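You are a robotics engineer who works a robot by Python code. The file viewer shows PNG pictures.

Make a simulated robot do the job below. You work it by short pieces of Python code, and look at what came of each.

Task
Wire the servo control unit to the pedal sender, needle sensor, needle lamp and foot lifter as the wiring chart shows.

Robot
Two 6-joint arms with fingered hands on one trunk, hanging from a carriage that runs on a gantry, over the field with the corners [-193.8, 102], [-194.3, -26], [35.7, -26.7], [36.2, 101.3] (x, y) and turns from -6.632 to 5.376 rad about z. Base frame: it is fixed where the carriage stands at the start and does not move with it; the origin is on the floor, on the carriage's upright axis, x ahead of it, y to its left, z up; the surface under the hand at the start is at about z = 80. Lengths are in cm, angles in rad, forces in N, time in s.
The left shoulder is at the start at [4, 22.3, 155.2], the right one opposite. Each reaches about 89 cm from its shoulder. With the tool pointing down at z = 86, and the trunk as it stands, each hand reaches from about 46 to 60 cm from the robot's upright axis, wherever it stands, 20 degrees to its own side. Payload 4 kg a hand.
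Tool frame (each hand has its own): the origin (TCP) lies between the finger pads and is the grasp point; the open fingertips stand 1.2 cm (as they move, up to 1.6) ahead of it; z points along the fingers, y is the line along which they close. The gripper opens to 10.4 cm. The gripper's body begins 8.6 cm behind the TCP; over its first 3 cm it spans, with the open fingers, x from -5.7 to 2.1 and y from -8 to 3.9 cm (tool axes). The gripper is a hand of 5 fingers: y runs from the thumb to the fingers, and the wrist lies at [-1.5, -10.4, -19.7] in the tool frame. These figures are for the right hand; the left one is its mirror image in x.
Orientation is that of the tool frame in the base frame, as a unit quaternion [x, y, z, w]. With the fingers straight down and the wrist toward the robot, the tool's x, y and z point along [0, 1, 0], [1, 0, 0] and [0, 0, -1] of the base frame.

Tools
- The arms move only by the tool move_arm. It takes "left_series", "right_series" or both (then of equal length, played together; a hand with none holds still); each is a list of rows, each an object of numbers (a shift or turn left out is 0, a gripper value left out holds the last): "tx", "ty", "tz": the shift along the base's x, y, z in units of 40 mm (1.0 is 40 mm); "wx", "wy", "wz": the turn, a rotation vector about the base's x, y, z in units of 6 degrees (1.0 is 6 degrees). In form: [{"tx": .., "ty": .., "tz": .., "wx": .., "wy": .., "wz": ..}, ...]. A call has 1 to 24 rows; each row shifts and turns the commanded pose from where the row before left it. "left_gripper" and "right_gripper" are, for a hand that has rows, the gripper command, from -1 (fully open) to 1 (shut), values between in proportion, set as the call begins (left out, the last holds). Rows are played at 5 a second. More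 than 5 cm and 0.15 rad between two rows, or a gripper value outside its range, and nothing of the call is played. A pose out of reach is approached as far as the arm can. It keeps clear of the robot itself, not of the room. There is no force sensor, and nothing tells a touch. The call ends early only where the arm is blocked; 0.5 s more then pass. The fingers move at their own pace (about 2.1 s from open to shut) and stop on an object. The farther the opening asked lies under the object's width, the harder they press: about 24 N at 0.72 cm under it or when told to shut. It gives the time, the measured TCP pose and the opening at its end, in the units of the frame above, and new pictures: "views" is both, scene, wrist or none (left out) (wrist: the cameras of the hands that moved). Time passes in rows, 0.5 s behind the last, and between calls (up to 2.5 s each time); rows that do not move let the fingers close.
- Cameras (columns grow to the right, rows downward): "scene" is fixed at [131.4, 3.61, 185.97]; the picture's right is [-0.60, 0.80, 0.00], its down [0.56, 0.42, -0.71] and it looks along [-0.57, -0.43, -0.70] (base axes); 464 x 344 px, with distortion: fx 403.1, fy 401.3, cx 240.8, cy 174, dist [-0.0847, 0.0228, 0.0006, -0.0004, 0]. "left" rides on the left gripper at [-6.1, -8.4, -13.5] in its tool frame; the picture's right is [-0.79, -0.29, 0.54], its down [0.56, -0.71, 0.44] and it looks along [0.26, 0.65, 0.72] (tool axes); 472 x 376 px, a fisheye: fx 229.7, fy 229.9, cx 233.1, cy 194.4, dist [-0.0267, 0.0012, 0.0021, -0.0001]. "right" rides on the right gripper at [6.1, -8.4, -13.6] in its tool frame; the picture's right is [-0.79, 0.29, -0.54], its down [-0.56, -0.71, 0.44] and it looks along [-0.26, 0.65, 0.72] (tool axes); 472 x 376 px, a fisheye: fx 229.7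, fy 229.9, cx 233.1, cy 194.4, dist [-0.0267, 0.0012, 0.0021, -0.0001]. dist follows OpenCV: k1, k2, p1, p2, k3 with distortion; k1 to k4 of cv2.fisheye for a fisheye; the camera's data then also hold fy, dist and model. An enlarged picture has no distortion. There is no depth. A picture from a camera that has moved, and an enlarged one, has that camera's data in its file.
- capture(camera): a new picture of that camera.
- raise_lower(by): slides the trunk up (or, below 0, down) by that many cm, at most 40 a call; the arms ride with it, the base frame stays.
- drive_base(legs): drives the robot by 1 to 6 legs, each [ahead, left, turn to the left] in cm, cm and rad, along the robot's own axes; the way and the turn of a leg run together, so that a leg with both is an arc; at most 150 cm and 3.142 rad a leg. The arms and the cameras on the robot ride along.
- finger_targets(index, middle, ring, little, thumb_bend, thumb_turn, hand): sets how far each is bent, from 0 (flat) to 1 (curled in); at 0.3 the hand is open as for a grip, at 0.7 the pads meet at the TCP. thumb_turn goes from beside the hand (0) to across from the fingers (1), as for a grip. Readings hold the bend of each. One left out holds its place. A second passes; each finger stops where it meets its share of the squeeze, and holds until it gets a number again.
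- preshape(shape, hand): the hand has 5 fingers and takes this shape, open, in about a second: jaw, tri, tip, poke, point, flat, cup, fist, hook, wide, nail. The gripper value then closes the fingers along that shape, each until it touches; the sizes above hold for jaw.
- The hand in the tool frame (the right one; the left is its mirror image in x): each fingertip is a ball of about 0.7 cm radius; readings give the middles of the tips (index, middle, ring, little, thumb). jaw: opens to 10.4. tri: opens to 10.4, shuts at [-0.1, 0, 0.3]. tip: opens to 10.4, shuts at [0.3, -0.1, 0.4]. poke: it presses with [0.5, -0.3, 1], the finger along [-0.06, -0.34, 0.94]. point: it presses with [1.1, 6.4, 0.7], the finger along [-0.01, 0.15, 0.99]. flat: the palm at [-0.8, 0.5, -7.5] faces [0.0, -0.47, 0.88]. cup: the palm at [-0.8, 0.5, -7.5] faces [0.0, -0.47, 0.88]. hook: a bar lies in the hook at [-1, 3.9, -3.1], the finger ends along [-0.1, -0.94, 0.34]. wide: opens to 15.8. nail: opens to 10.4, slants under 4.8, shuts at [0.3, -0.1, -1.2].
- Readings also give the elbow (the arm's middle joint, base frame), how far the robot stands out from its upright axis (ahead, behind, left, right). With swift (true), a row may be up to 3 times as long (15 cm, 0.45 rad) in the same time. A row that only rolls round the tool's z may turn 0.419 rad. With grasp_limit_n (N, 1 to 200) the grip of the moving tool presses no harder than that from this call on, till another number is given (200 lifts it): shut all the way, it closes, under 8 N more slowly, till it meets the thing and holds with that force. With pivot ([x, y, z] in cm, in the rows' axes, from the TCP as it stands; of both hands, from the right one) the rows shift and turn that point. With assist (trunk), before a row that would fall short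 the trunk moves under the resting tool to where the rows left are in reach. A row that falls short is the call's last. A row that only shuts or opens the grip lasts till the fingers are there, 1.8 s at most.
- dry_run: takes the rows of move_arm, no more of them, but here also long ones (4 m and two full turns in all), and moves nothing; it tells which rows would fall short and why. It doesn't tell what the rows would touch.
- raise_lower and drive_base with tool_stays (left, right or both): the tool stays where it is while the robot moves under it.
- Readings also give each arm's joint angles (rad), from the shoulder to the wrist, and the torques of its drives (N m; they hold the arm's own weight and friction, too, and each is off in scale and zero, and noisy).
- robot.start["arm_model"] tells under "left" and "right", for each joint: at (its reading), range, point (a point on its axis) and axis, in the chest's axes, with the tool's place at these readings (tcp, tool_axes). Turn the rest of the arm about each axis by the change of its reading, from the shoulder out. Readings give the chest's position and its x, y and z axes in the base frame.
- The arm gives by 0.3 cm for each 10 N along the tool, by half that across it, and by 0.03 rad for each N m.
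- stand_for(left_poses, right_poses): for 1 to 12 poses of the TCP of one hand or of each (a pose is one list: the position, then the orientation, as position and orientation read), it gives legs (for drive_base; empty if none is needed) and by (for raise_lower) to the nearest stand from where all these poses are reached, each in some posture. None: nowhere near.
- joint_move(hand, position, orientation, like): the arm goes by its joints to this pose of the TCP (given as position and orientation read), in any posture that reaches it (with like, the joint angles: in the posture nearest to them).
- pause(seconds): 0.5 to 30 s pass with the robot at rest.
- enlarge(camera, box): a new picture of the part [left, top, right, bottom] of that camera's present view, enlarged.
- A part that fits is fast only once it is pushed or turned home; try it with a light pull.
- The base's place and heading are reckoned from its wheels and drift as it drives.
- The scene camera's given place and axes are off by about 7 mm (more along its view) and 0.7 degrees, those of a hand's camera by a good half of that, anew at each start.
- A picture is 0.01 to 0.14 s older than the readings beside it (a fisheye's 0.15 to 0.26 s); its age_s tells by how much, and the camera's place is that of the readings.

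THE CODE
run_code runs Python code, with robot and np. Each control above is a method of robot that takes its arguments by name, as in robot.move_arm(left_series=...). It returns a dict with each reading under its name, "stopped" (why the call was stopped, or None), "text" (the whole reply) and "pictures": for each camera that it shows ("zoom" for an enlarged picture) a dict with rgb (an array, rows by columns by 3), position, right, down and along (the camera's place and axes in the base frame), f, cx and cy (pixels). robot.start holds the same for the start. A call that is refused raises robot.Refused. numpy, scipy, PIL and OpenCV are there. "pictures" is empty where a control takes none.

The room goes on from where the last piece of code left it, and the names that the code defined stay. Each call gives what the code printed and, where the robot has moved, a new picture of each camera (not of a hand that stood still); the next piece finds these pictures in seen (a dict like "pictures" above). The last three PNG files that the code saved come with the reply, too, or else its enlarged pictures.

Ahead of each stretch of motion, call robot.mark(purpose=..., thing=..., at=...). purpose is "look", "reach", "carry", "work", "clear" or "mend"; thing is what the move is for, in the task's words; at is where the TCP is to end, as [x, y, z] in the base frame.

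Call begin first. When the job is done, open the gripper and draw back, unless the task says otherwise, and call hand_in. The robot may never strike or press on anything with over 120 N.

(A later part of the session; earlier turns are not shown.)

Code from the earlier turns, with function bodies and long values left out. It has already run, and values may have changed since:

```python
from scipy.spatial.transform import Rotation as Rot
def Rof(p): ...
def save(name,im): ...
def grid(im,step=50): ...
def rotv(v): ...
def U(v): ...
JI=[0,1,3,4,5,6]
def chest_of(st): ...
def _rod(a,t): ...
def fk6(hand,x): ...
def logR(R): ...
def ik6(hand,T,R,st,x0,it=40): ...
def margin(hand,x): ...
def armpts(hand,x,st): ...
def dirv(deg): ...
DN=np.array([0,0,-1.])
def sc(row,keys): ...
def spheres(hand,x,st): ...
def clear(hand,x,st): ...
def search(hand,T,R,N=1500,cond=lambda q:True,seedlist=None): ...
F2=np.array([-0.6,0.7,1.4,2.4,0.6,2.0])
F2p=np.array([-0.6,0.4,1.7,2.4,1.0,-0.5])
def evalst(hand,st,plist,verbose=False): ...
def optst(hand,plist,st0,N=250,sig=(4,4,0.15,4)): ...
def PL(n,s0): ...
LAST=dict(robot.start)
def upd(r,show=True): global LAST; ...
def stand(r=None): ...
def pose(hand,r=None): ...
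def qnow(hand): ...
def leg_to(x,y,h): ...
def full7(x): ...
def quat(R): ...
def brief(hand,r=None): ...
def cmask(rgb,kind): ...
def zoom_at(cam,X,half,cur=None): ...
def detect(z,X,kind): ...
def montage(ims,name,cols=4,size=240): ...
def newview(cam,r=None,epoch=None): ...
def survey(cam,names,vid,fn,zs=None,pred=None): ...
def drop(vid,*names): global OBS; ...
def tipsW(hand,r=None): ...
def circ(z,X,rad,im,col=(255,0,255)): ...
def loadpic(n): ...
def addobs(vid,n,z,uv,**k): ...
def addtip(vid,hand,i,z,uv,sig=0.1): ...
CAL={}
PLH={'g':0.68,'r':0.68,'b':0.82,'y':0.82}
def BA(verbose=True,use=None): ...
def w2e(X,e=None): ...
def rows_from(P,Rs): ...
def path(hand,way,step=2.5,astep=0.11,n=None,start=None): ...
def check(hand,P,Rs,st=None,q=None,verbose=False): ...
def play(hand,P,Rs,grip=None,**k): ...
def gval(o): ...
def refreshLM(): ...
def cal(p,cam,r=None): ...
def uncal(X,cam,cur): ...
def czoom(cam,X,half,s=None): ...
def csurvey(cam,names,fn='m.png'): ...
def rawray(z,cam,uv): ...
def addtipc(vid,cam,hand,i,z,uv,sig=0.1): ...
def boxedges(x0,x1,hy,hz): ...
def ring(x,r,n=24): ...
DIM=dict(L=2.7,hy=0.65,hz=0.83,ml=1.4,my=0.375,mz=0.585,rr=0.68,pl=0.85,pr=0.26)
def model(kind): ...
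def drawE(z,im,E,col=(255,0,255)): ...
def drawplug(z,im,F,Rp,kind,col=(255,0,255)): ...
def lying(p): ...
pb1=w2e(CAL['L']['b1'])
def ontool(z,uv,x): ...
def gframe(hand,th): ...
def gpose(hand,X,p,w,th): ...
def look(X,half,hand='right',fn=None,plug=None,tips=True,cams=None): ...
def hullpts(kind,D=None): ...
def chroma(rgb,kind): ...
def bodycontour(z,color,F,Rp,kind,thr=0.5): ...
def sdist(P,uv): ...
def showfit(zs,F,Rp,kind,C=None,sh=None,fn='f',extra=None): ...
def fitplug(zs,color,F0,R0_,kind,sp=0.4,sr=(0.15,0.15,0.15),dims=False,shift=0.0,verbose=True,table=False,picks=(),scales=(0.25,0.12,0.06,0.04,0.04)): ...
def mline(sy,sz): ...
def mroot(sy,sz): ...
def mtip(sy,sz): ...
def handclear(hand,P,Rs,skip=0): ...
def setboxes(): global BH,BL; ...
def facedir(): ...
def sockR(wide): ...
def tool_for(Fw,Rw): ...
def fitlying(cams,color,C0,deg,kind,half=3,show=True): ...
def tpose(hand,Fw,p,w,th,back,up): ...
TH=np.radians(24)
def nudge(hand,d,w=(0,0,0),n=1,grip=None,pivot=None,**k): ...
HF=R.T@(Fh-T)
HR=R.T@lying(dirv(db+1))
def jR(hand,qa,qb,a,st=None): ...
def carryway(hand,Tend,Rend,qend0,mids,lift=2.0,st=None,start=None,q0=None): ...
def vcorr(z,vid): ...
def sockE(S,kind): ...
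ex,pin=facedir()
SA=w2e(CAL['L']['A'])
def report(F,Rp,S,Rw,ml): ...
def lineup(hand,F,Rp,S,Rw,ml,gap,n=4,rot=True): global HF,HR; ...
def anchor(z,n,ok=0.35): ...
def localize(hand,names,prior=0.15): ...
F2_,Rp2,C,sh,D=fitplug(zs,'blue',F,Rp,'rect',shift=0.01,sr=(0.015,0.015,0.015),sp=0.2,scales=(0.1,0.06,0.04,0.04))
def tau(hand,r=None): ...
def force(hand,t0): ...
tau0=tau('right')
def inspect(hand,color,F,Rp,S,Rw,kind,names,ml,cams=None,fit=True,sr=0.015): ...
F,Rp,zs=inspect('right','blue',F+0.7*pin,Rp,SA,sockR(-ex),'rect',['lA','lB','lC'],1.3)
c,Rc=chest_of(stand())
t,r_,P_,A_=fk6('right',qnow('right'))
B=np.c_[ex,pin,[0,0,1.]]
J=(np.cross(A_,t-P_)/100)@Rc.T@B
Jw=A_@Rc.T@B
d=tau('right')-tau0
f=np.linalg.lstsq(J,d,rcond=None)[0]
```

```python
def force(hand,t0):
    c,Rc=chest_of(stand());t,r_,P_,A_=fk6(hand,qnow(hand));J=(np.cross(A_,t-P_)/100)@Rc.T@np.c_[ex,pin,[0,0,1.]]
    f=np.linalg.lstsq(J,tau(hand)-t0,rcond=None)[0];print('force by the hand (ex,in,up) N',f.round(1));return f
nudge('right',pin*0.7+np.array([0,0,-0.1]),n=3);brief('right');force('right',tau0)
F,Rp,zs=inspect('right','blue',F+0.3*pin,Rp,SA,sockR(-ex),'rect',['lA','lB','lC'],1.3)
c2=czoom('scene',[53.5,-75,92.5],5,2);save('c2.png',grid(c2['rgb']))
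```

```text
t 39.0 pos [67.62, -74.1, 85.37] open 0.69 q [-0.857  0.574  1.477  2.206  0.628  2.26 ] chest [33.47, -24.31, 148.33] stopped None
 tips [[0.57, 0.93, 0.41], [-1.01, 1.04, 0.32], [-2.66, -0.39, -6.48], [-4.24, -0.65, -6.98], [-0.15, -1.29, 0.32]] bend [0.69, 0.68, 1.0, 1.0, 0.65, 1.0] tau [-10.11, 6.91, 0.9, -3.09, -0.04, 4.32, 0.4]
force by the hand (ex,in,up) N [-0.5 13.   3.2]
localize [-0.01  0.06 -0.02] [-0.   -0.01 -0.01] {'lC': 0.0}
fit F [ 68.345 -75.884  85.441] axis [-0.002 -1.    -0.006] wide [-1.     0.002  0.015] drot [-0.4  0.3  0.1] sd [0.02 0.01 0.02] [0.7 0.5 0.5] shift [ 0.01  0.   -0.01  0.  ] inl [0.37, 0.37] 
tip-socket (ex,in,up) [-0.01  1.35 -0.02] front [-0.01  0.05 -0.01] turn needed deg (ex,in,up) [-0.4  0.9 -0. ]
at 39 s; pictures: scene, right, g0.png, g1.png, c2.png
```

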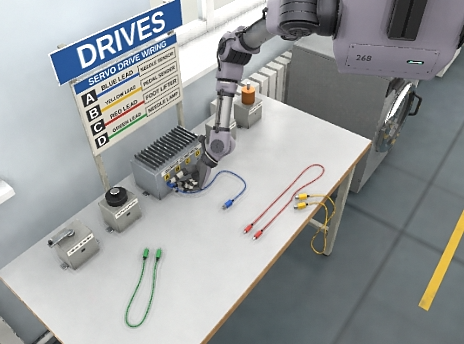

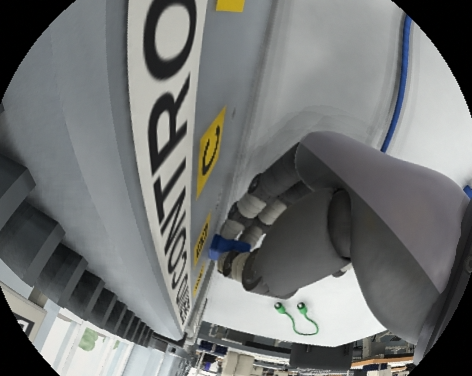

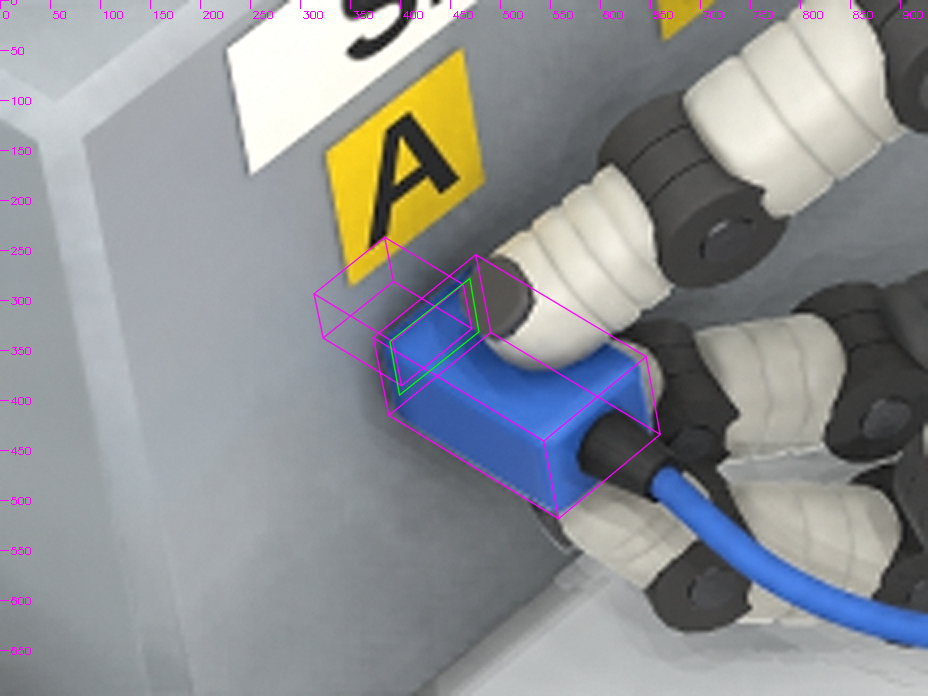

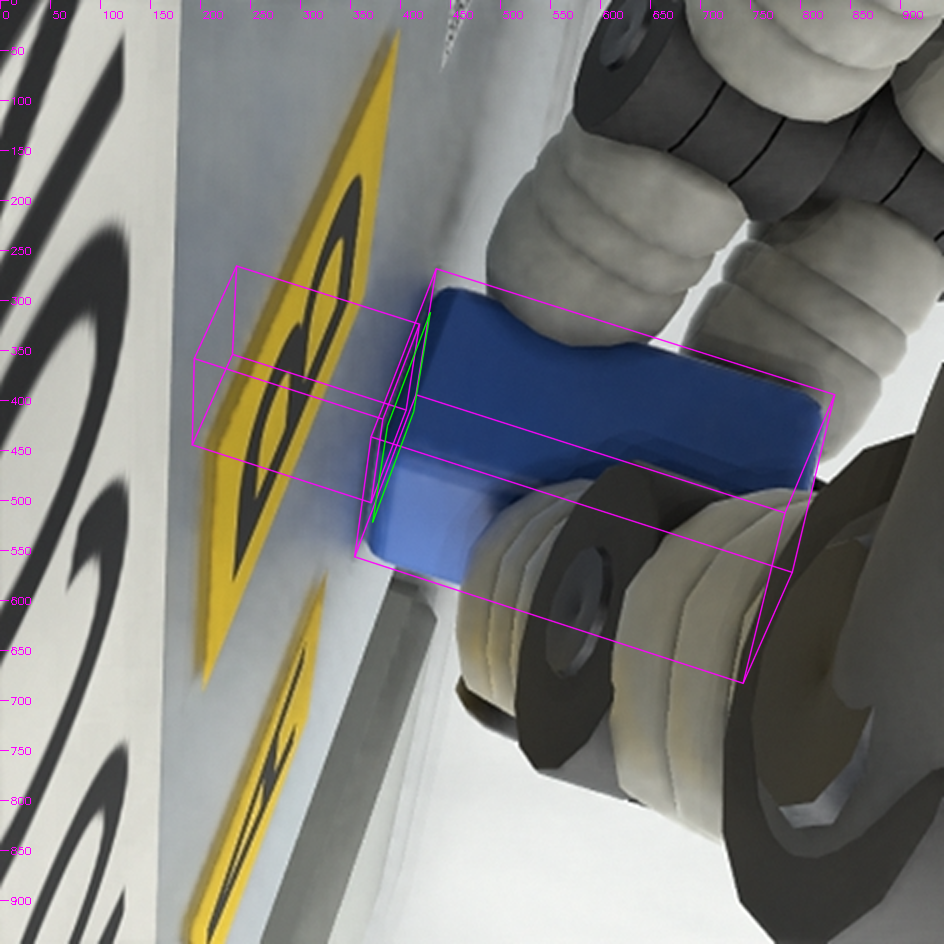

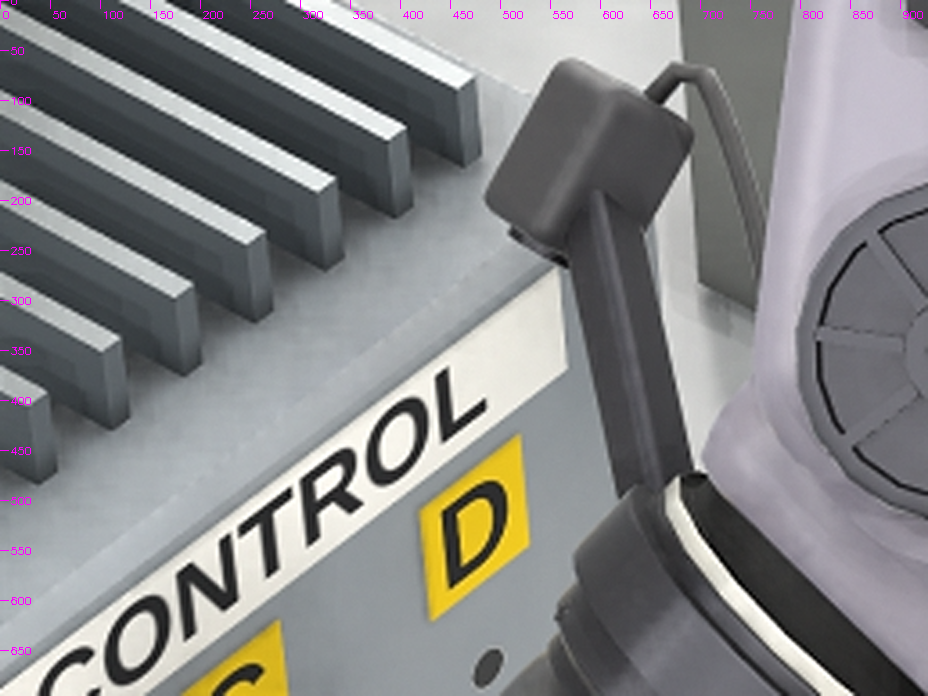

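```python
nudge('right',pin*0.3,n=2);force('right',tau0);print(LAST['right_position'])
nudge('right',-pin*1.85+np.array([0,0,0.12]),n=5);brief('right');force('right',tau0)
F,Rp,zs=inspect('right','blue',F,Rp,SA,sockR(-ex),'rect',['lA','lB','lC'],1.3)
```

```text
force by the hand (ex,in,up) N [ 0.4 13.4  0.2]
[67.52, -74.42, 85.4]
t 41.2 pos [67.59, -74.08, 85.5] open 0.6 q [-0.855  0.569  1.494  2.238  0.649  2.218] chest [33.56, -24.64, 148.3] stopped None
 tips [[0.61, 1.09, 0.35], [-0.99, 1.11, 0.35], [-2.66, -0.39, -6.48], [-4.24, -0.65, -6.98], [-0.14, -1.13, 0.24]] bend [0.67, 0.67, 1.0, 1.0, 0.66, 1.0] tau [-3.51, 3.12, 0.82, 5.38, -0.77, -0.99, -0.41]
force by the hand (ex,in,up) N [ 1.3 -6.9 -0.1]
localize [-0.04 -0.08 -0.07] [0.01 0.01 0.04] {'lB': 0.01, 'lC': 0.01}
fit F [ 68.371 -75.847  85.491] axis [-0.014 -1.    -0.021] wide [-1.     0.014  0.022] drot [-0.4 -0.7 -0.8] sd [0.02 0.01 0.02] [0.7 0.5 0.5] shift [ 0.    0.   -0.01  0.  ] inl [0.35, 0.42] 
tip-socket (ex,in,up) [0.   1.31 0.01] front [0.02 0.01 0.04] turn needed deg (ex,in,up) [-1.2  1.3  0.7]
at 41 s; pictures: scene, right, left, m.png, g0.png, g1.png
```

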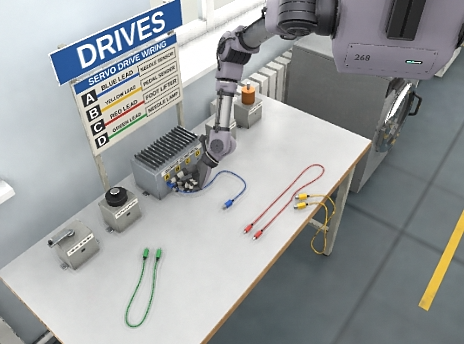

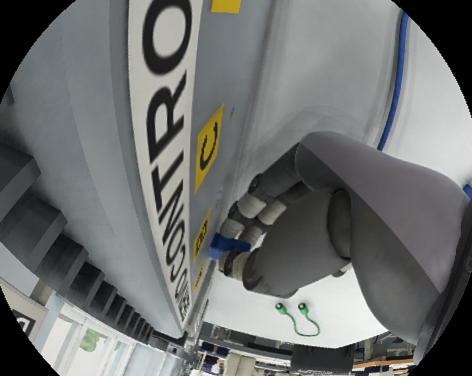

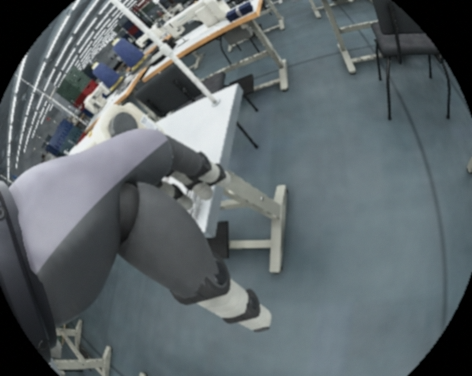

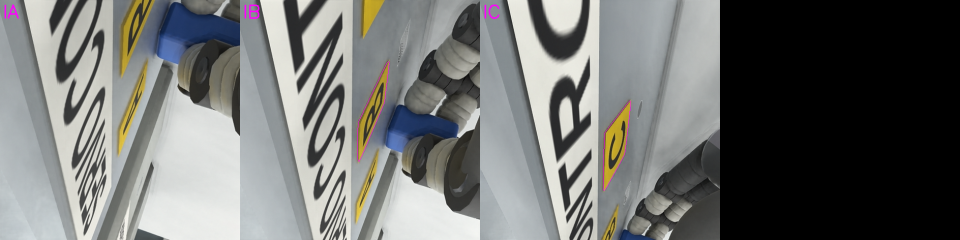

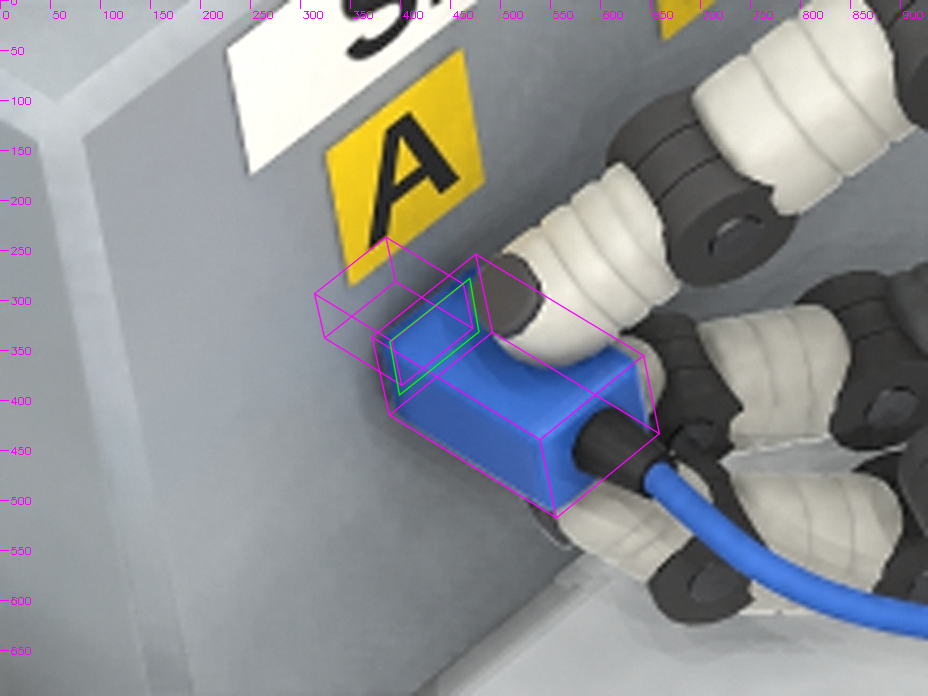

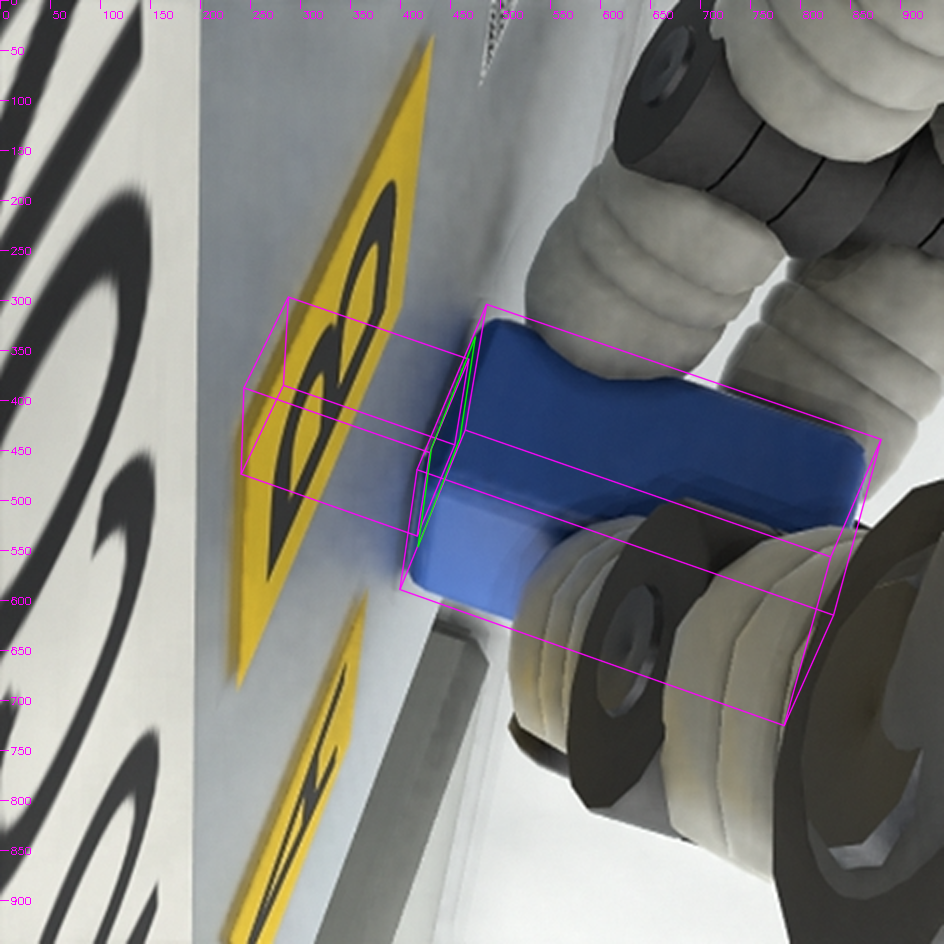

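```python
c2=czoom('scene',[60,-65,83],16,2);save('c2.png',grid(c2['rgb']))
Fb1,db1=fitlying(('scene',),'blue',pb1,12.6,'rect')
```

```text
fit F [ 61.562 -55.598  81.005] axis [ 0.995 -0.096  0.001] wide [-0.001  0.006  1.   ] drot [ -0.3  -0.  -18.1] sd [0.1  0.09 0.03] [0.5 0.4 0.7] shift [-0.01  0.01] inl [0.65] 
front [ 61.562 -55.598  81.005] yaw -5.5
at 41 s; pictures: c2.png, f0.png
```

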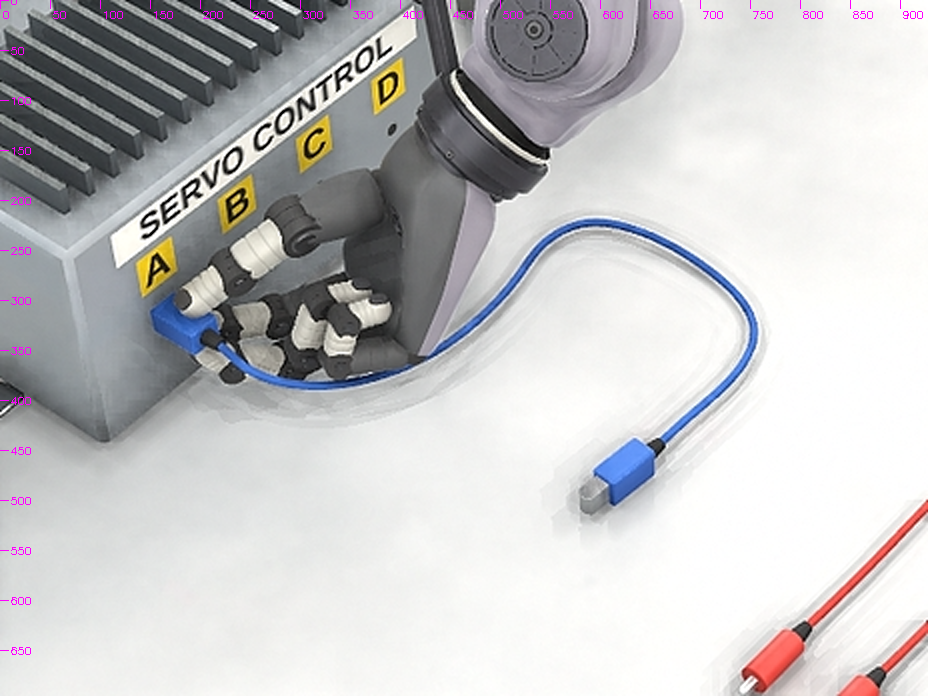

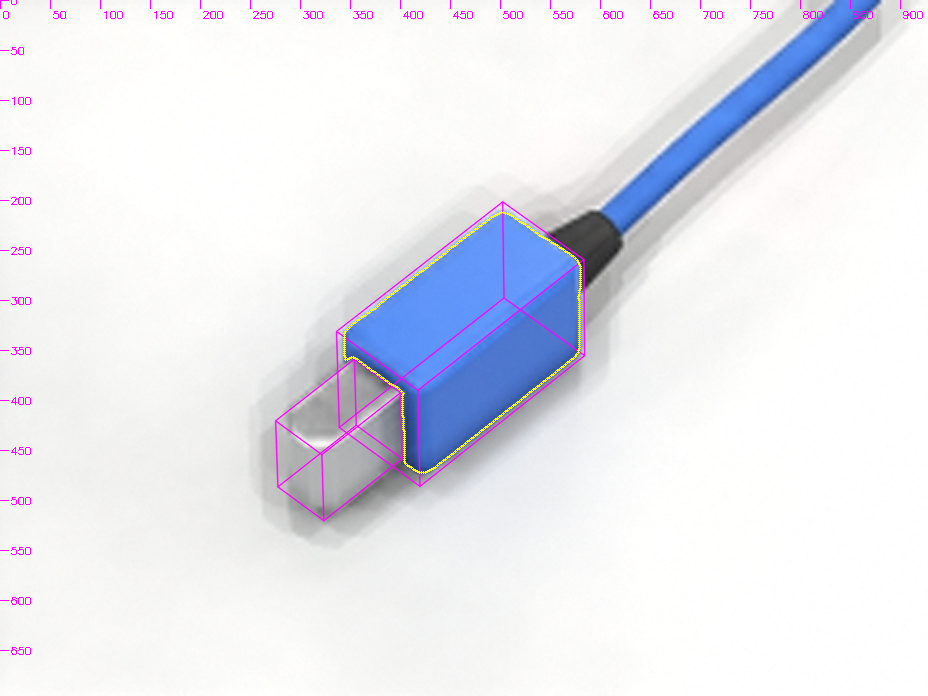

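```python
Tg,Rg=tpose('right',Fb1,dirv(db1),DN,TH,1.62,0.22);print(Tg)
T,R=pose('right');st=stand()
def leaveway(hand,out,Tend,Rend,qend0,mids,start=None):
    T,R=start or pose(hand);st=stand();qa,_=ik6(hand,T+out,R,st,qnow(hand));qb,_=ik6(hand,Tend,Rend,st,qend0)
    return [(T+out,R)]+[(np.array(X,float),jR(hand,qa,qb,a,st)) for a,X in mids]+[(Tend,Rend)]
out=np.array([-3.0,0.5,0.1]);Te=Tg+[0,0,2.8];T1=T+out
mids=[(a,np.r_[T1[:2]+f*(Te-T1)[:2],z]) for a,f,z in((0.12,0.1,88),(0.4,0.38,89.3),(0.7,0.72,88.5),(0.92,0.95,86.3))]
way=leaveway('right',out,Te,Rg,F2p,mids)
P,Rs=path('right',way,step=2.2,astep=0.118);q=check('right',P,Rs);hc=handclear('right',P,Rs);print(hc)
```

```text
[ 59.975 -55.474  81.654]
rows 24 margin 0.18 sv 5.6 clear 5.5 ctl max dq 0.15 end q [-0.788  0.288  1.874  2.618  1.352 -0.44 ]
[(1.0, 'ctl', 11), (1.1, 'ctl', 11), (1.3, 'ctl', 11), (1.6, 'table', 1), (2.3, 'ctl', 7), (2.8, 'ctl', 7), (3.3, 'ctl', 7), (3.8, 'table', 6), (3.9, 'table', 6), (4.0, 'table', 6), (4.1, 'table', 6), (4.2, 'table', 6), (4.4, 'table', 6), (4.6, 'table', 6), (4.8, 'table', 6), (5.0, 'table', 6), (5.3, 'table', 6), (5.6, 'table', 6), (5.8, 'table', 6), (5.9, 'table', 6), (6.0, 'table', 6), (6.0, 'table', 6), (5.9, 'table', 6), (5.6, 'table', 6), (5.2, 'table', 5)]
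at 41 s; pictures: none, as the robot has not moved
```

```python
robot.mark(purpose='clear',thing='blue plug in socket A',at=T1.tolist())
nudge('right',[0,0,0],grip=gval(2.5));brief('right')
robot.mark(purpose='reach',thing='blue lead, second plug',at=Tg.tolist())
way=leaveway('right',out,Te,Rg,F2p,mids);P,Rs=path('right',way,step=2.2,astep=0.118)
play('right',P,Rs);brief('right')
Fb1,db1=fitlying(('scene','right'),'blue',Fb1-1.39*dirv(db1),db1,'rect')
c2=czoom('scene',[64,-68,83],12,2);save('c2.png',grid(c2['rgb']))
```

```text
t 42.7 pos [67.61, -73.57, 85.56] open 2.61 q [-0.853  0.565  1.501  2.238  0.651  2.215] chest [33.56, -24.48, 148.46] stopped None
 tips [[0.77, 1.83, 0.41], [-1.08, 1.95, 0.41], [-2.57, -0.64, -5.53], [-4.16, -1.04, -6.2], [-0.02, -1.92, 0.31]] bend [0.61, 0.6, 0.96, 0.96, 0.6, 1.0] tau [-5.99, 3.79, 0.83, 2.1, -0.43, 0.65, -0.12]
t 48.1 pos [59.98, -55.54, 84.39] open 2.62 q [-0.784  0.298  1.868  2.634  1.354 -0.438] chest [33.55, -24.48, 148.46] stopped None
 tips [[0.73, 1.97, 0.43], [-1.08, 1.95, 0.41], [-2.57, -0.64, -5.53], [-4.16, -1.04, -6.2], [-0.02, -1.92, 0.31]] bend [0.61, 0.6, 0.95, 0.96, 0.6, 1.0] tau [-4.99, 1.79, 0.93, 4.69, -0.1, 0.47, -0.03]
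fit F [ 61.383 -55.694  80.997] axis [ 0.995 -0.103 -0.001] wide [0.001 0.006 1.   ] drot [-0.3  0.1 -0.4] sd [0.06 0.06 0.03] [0.5 0.4 0.5] shift [-0.01  0.11  0.08 -0.02] inl [0.47, 0.51] 
front [ 61.383 -55.694  80.997] yaw -5.9
at 48 s; pictures: scene, right, f0.png, f1.png, c2.png
```

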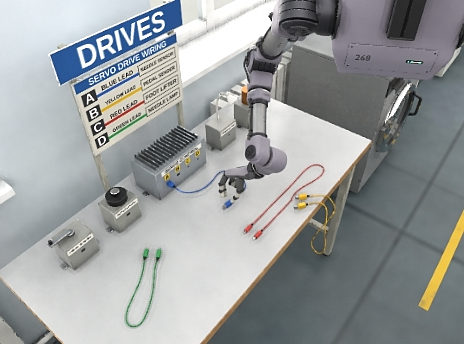

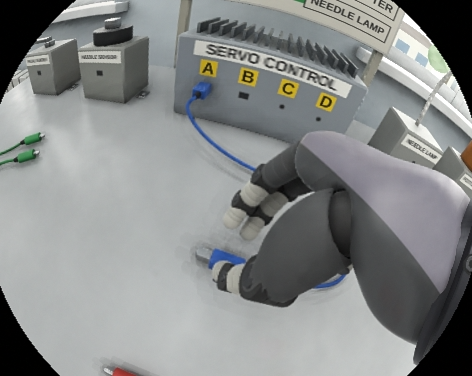

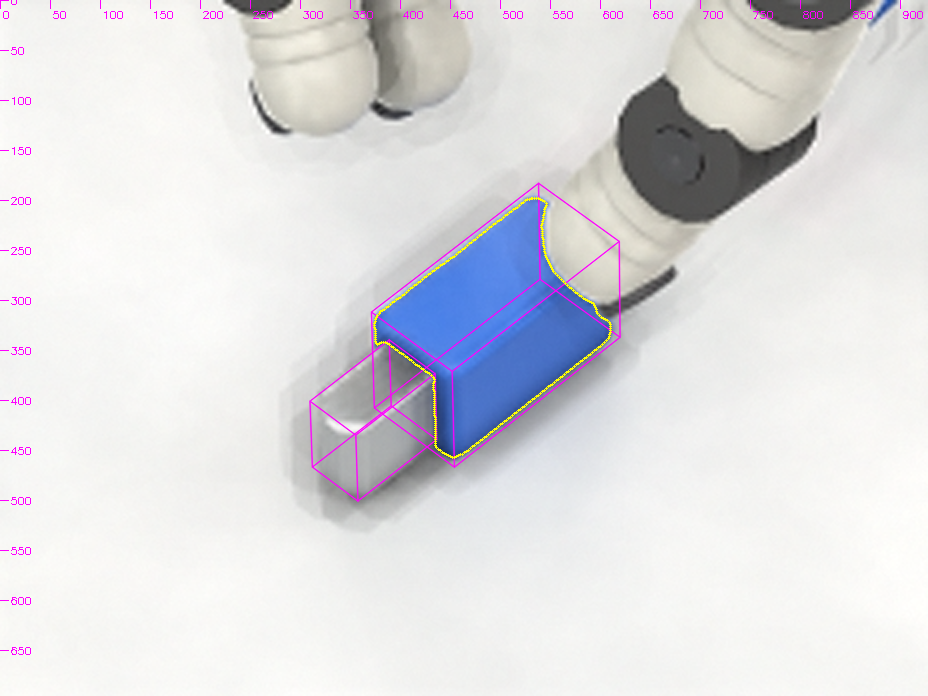

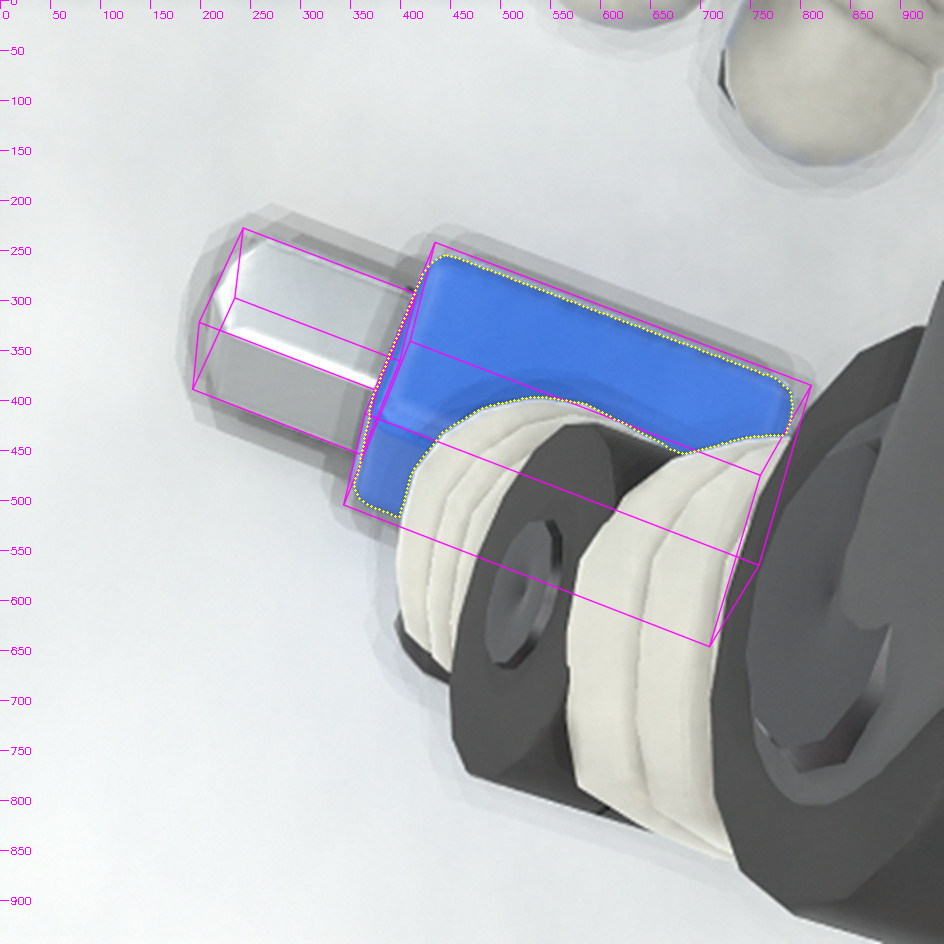

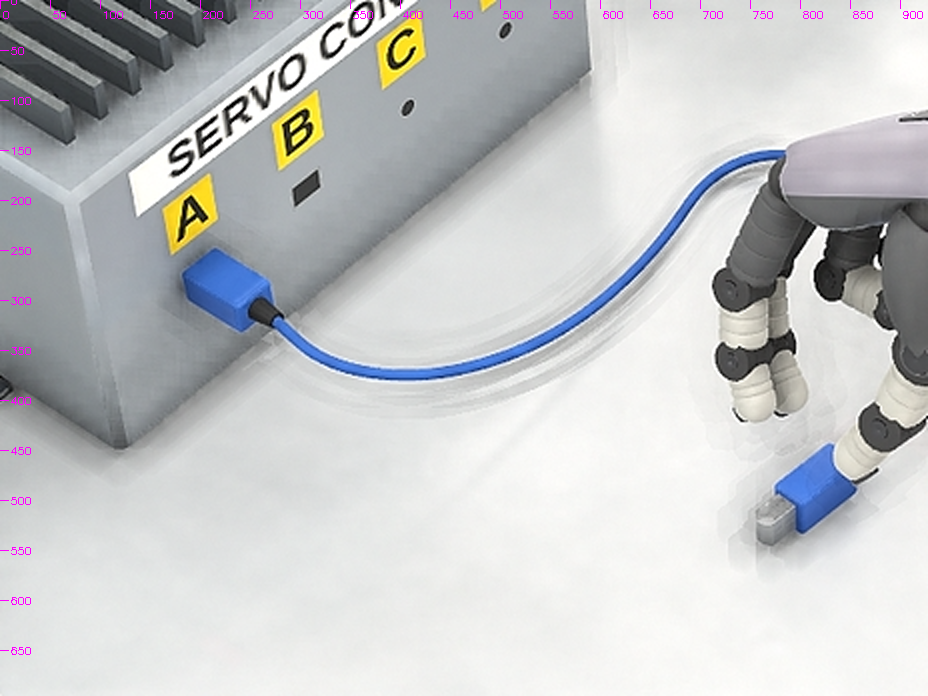

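```python
cur=robot.capture(camera='right')['pictures']['right'];T,R=pose('right');print(R.T@(cur['position']-T),Rof(cur)@R)
MR={'right':np.array([[-0.79,0.29,-0.54],[-0.56,-0.71,0.44],[-0.26,0.65,0.72]]),'left':np.array([[-0.79,-0.29,0.54],[0.56,-0.71,0.44],[0.26,0.65,0.72]])}
corr,x_=localize('right',['B','C','D','lA','lB','lC','lD','ns','ped','lamp','g1','g2'])
def fitlying(cams,color,C0,deg,kind,half=3,show=True,corr=None,shift=0.08):
    p=dirv(deg);L=DIM['L'] if kind=='rect' else DIM['Lr'];F0=np.array(C0,float)+p*L/2;F0[2]=CAL['tz']+PLH[color[0]]
    zs=[]
    for c_ in cams:
        z=czoom(c_,F0-p*1.0,half,2)
        if z is not None:zs.append(corr(z) if(corr and c_!='scene') else z)
    F,Rp,C,sh,D=fitplug(zs,color,F0,lying(p),kind,table=True,sr=(0.01,0.01,0.3),sp=0.6,shift=shift,scales=(0.5,0.25,0.12,0.06,0.04))
    if show:showfit(zs,F,Rp,kind,C,sh)
    deg=np.degrees(np.arctan2(Rp[1,0],Rp[0,0]));print('front',F,'yaw %.1f'%deg);return F,deg
Fb1,db1=fitlying(('scene','right'),'blue',Fb1-1.39*dirv(db1),db1,'rect',corr=corr,show=False)
```

```text
[  6.067  -8.292 -13.454] [[-0.789  0.288 -0.542]
 [-0.559 -0.704  0.439]
 [-0.255  0.649  0.716]]
localize [0.14 0.1  0.04] [ 0.17 -0.04  0.1 ] {'B': 0.0, 'C': 0.01, 'D': 0.04, 'lA': 0.02, 'lB': 0.01, 'lC': 0.02, 'lD': 0.02, 'ns': 0.03, 'ped': 0.05, 'lamp': 0.03, 'g1': 0.03, 'g2': 0.04}
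fit F [ 61.472 -55.633  81.002] axis [ 0.995 -0.103 -0.001] wide [0.002 0.006 1.   ] drot [-0.4  0.1  0. ] sd [0.06 0.06 0.03] [0.5 0.4 0.5] shift [-0.    0.03  0.02 -0.  ] inl [0.47, 0.52] 
front [ 61.472 -55.633  81.002] yaw -5.9
at 48 s; pictures: m.png
```

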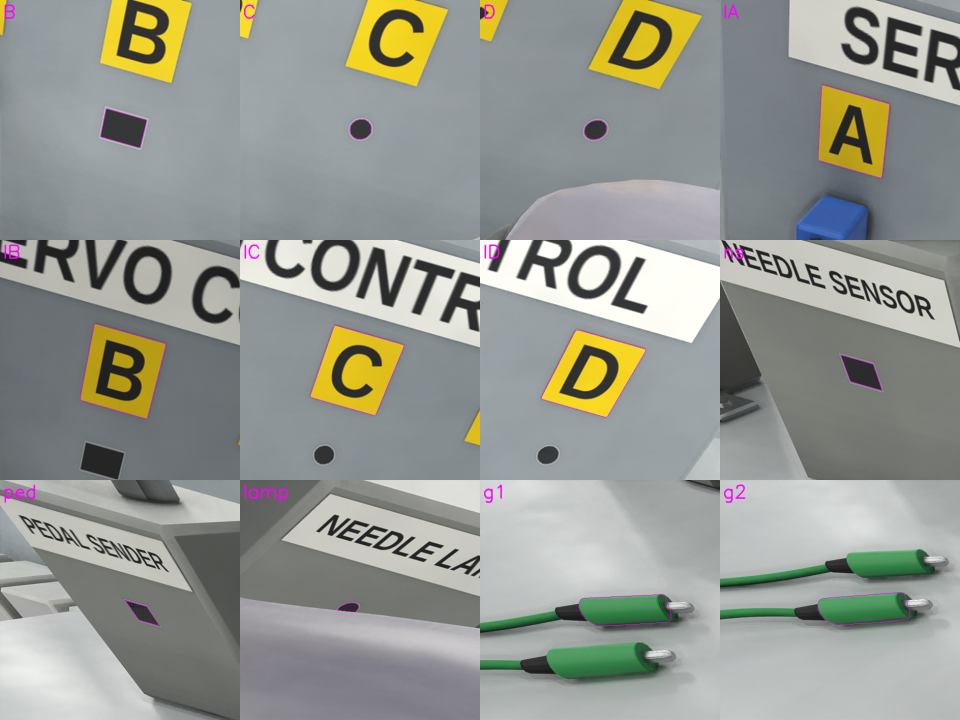

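```python
MR={'right':Rot.from_matrix([[-0.789,0.289,-0.542],[-0.558,-0.706,0.436],[-0.257,0.647,0.718]]).as_matrix(),'left':Rot.from_matrix([[-0.789,-0.289,0.542],[0.558,-0.706,0.436],[0.257,0.647,0.718]]).as_matrix()}
MP={'right':np.array([6.1,-8.38,-13.55]),'left':np.array([-6.1,-8.38,-13.55])}
def truepose(hand,corr):
    c=corr(cal(robot.capture(camera=hand)['pictures'][hand],hand));dp,dw=CAL['C'][hand]
    R=Rot.from_matrix(Rof(c).T@(MR[hand]@rotv(dw).T)).as_matrix();T=c['position']-R@(MP[hand]+dp)
    T0,R0_=pose(hand);print('true-read',(T-T0).round(2),np.degrees(logR(R@R0_.T)).round(2));return T,R
Tt,Rt=truepose('right',corr)
Tg,Rg=tpose('right',Fb1,dirv(db1),DN,TH,1.66,0.2);print(Tg)
P,Rs=path('right',[(Tg,Rg)],n=5,start=(Tt,Rt));play('right',P,Rs)
zz=look(Fb1-1.4*dirv(db1)+[0,0,0.5],3.2,tips=False,fn='u')
```

```text
true-read [ 0.15 -0.03 -0.03] [-0.04 -0.08  0.09]
[ 59.845 -55.495  81.63 ]
at 49 s; pictures: scene, right, u_scene.png, u_right.png
```

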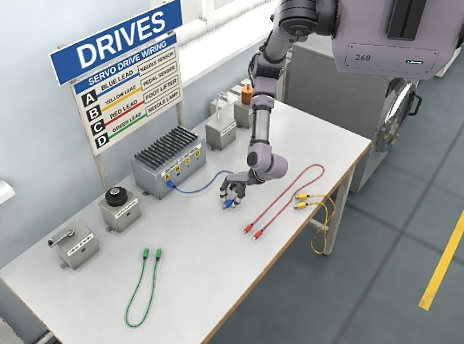

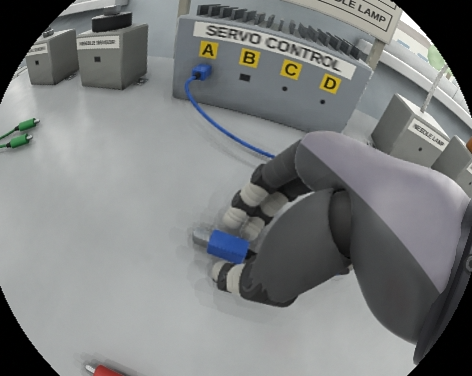

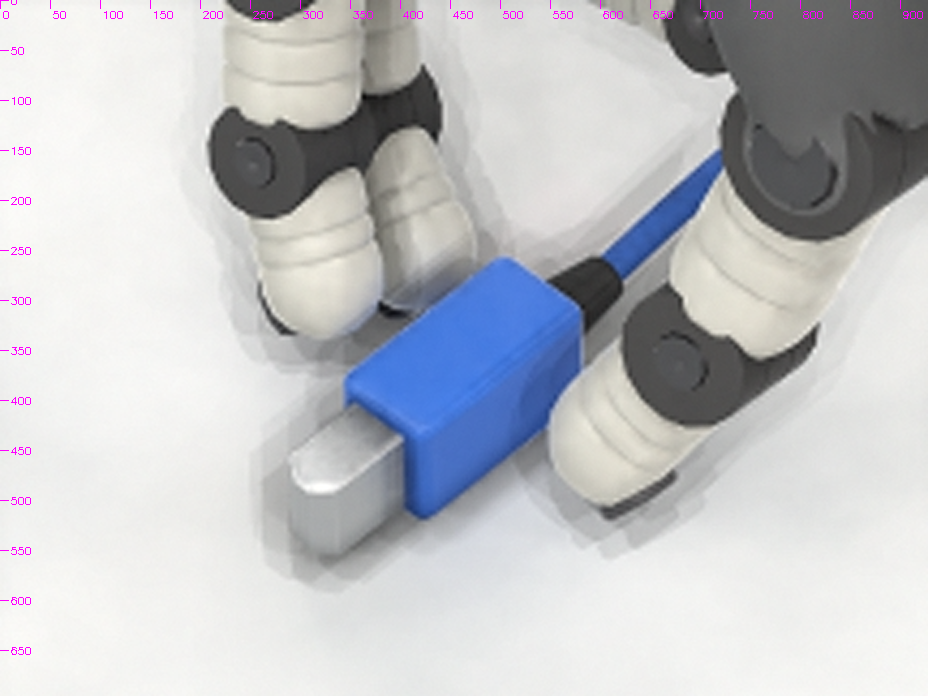

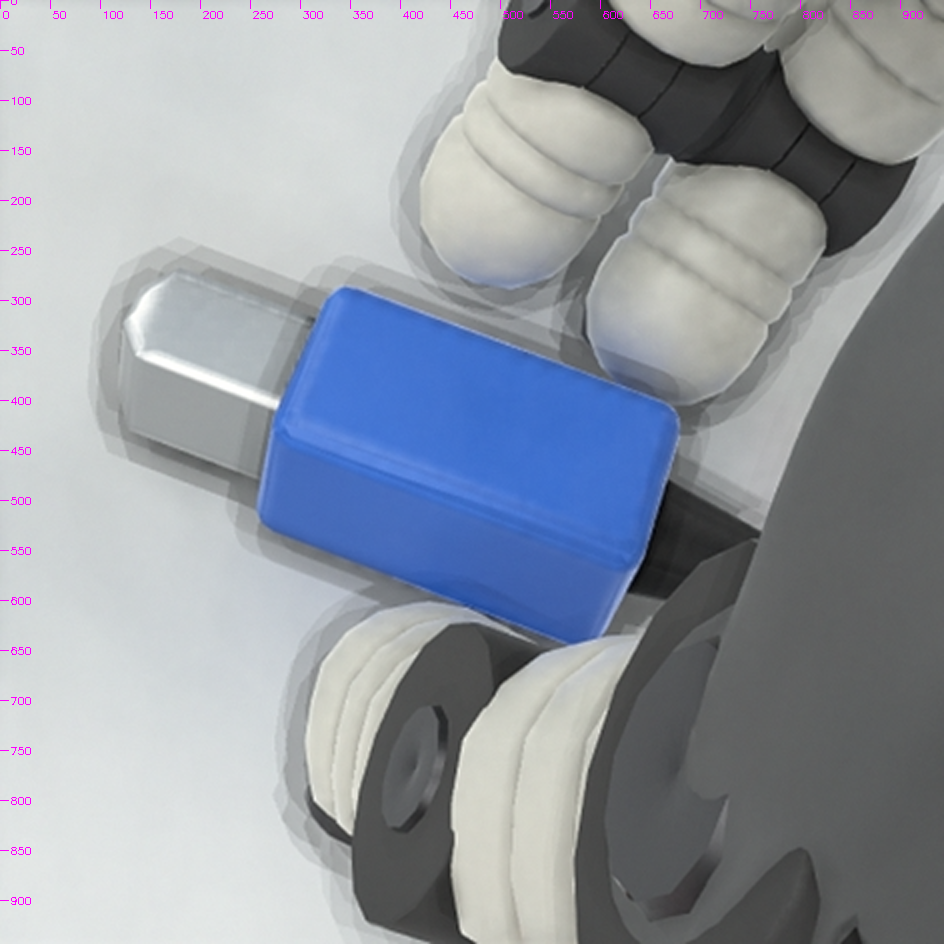

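```python
nudge('right',[0,0,0],grip=1.0);brief('right')
HF0,HR0=HF.copy(),HR.copy();print(HF0,HR0)
SN=w2e(CAL['L']['ns']);T,R=pose('right')
Tp,Rpre=tool_for(SN-pin*(1.3+2.5)+[0,0,0.5],sockR(-ex));Ti,Ri=tool_for(SN,sockR(-ex))
mids=[(a,np.r_[T[:2]+np.array(f)*(Tp-T)[:2],z]) for a,f,z in((0.2,(0.15,0.08),87),(0.45,(0.45,0.3),88.7),(0.7,(0.76,0.6),88.4),(0.9,(0.95,0.86),87))]
way=carryway('right',Tp,Rpre,F2,mids)
P,Rs=path('right',way,step=2.4,astep=0.115);q=check('right',P,Rs);hc=handclear('right',P,Rs);print(min(hc),len(P));check('right',[Tp,Ti,Ti+1.3*pin],[Rpre,Ri,Ri],q=q)
zz=look(Fb1-1.0*dirv(db1)+[0,0,0.3],3.2,tips=False,fn='u')
```

```text
t 50.8 pos [59.69, -55.46, 81.59] open 1.18 q [-0.737  0.248  1.754  2.576  1.286 -0.421] chest [33.56, -24.48, 148.46] stopped None
 tips [[0.74, 1.2, 0.39], [-1.18, 1.11, 0.29], [-2.56, -0.71, -5.68], [-4.22, -1.03, -6.27], [0.05, -1.34, 0.15]] bend [0.67, 0.68, 0.96, 0.97, 0.65, 1.0] tau [-4.07, 1.0, 0.95, 4.18, -0.24, 0.5, -0.07]
[ 1.31  -0.018  1.334] [[ 0.896 -0.002  0.444]
 [-0.03  -0.998  0.054]
 [ 0.443 -0.062 -0.894]]
rows 24 margin 0.09 sv 5.9 clear 9.2 ctl max dq 0.12 end q [-0.456  0.689  1.27   2.685  0.562  1.763]
(1.8, 'table', 1) 25
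rows 2 margin 0.18 sv 4.6 clear 4.1 ctl max dq 0.11 end q [-0.446  0.728  1.126  2.636  0.432  1.857]
at 51 s; pictures: scene, right, u_scene.png, u_right.png
```

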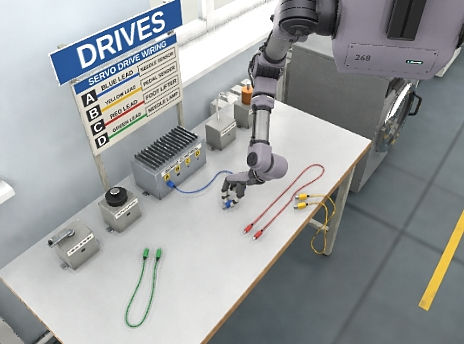

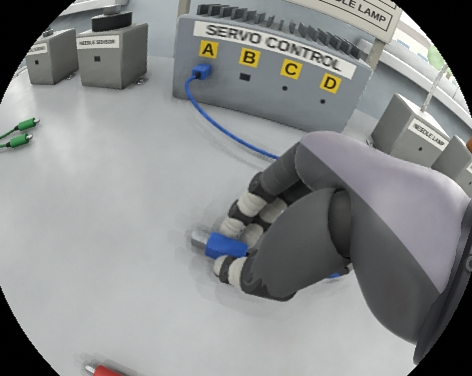

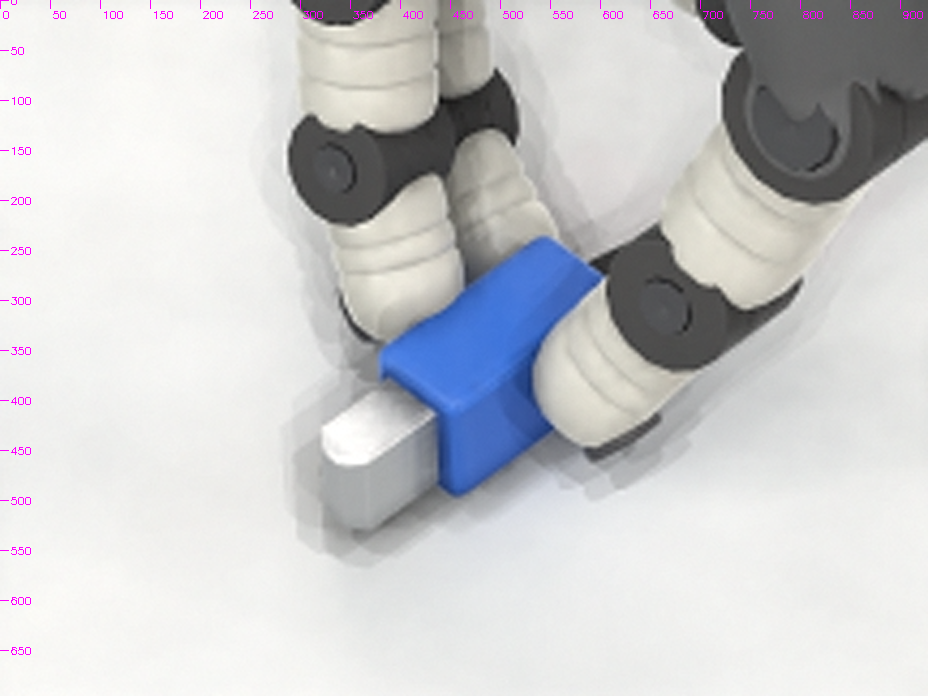

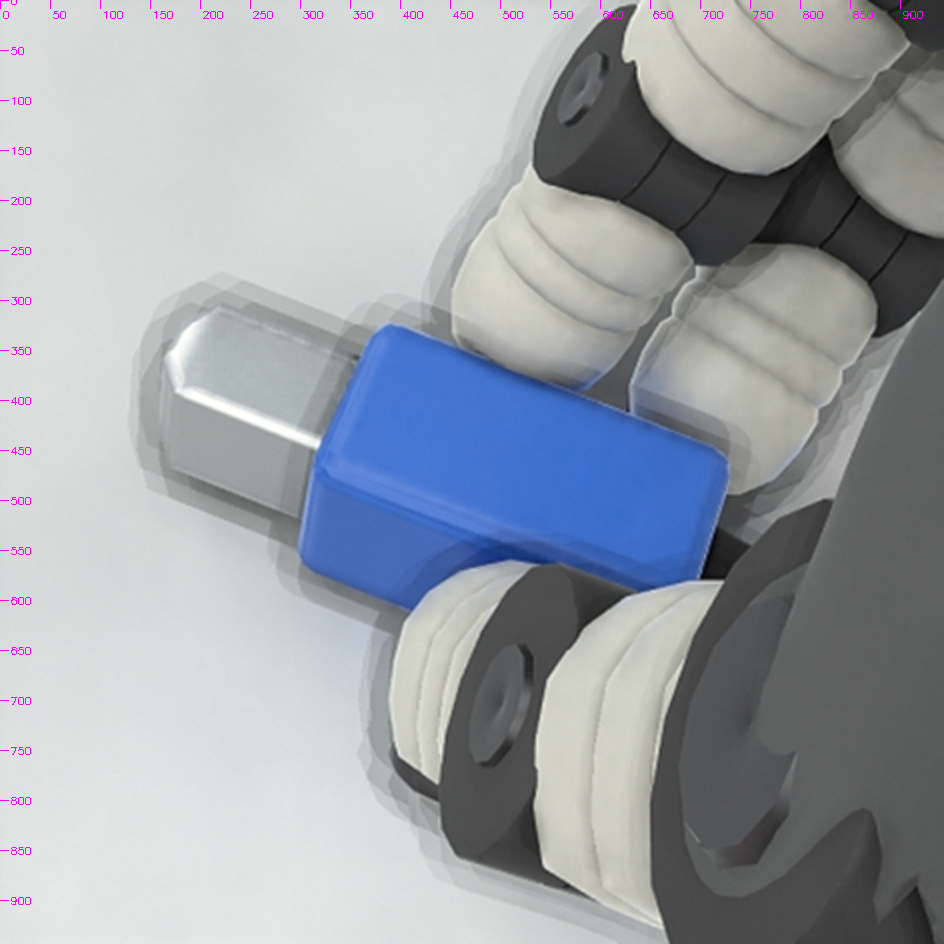

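```python
robot.mark(purpose='carry',thing='blue lead to needle sensor',at=Ti.tolist())
upd(robot.pause(seconds=0.5));brief('right')
way=carryway('right',Tp,Rpre,F2,mids);P,Rs=path('right',way,step=2.4,astep=0.115)
play('right',P,Rs);brief('right')
```

```text
t 51.3 pos [59.69, -55.47, 81.61] open 0.98 q [-0.738  0.248  1.756  2.576  1.286 -0.421] chest [33.56, -24.48, 148.46] stopped None
 tips [[0.74, 1.2, 0.39], [-1.18, 1.11, 0.29], [-2.59, -0.66, -6.14], [-4.25, -0.99, -6.63], [-0.03, -1.19, 0.15]] bend [0.67, 0.68, 0.99, 0.99, 0.66, 1.0] tau [-4.6, 1.36, 1.03, 4.33, -0.09, 0.45, -0.07]
t 56.6 pos [86.01, -70.36, 86.0] open 0.95 q [-0.457  0.693  1.276  2.695  0.564  1.759] chest [33.56, -24.49, 148.46] stopped None
 tips [[0.63, 1.18, 0.34], [-1.04, 1.12, 0.36], [-2.79, -0.46, -6.56], [-4.26, -0.75, -7.16], [-0.14, -1.22, 0.3]] bend [0.67, 0.68, 1.0, 1.0, 0.66, 1.0] tau [1.23, 6.55, 0.96, 3.16, -0.38, 0.24, -0.14]
at 57 s; pictures: scene, right
```

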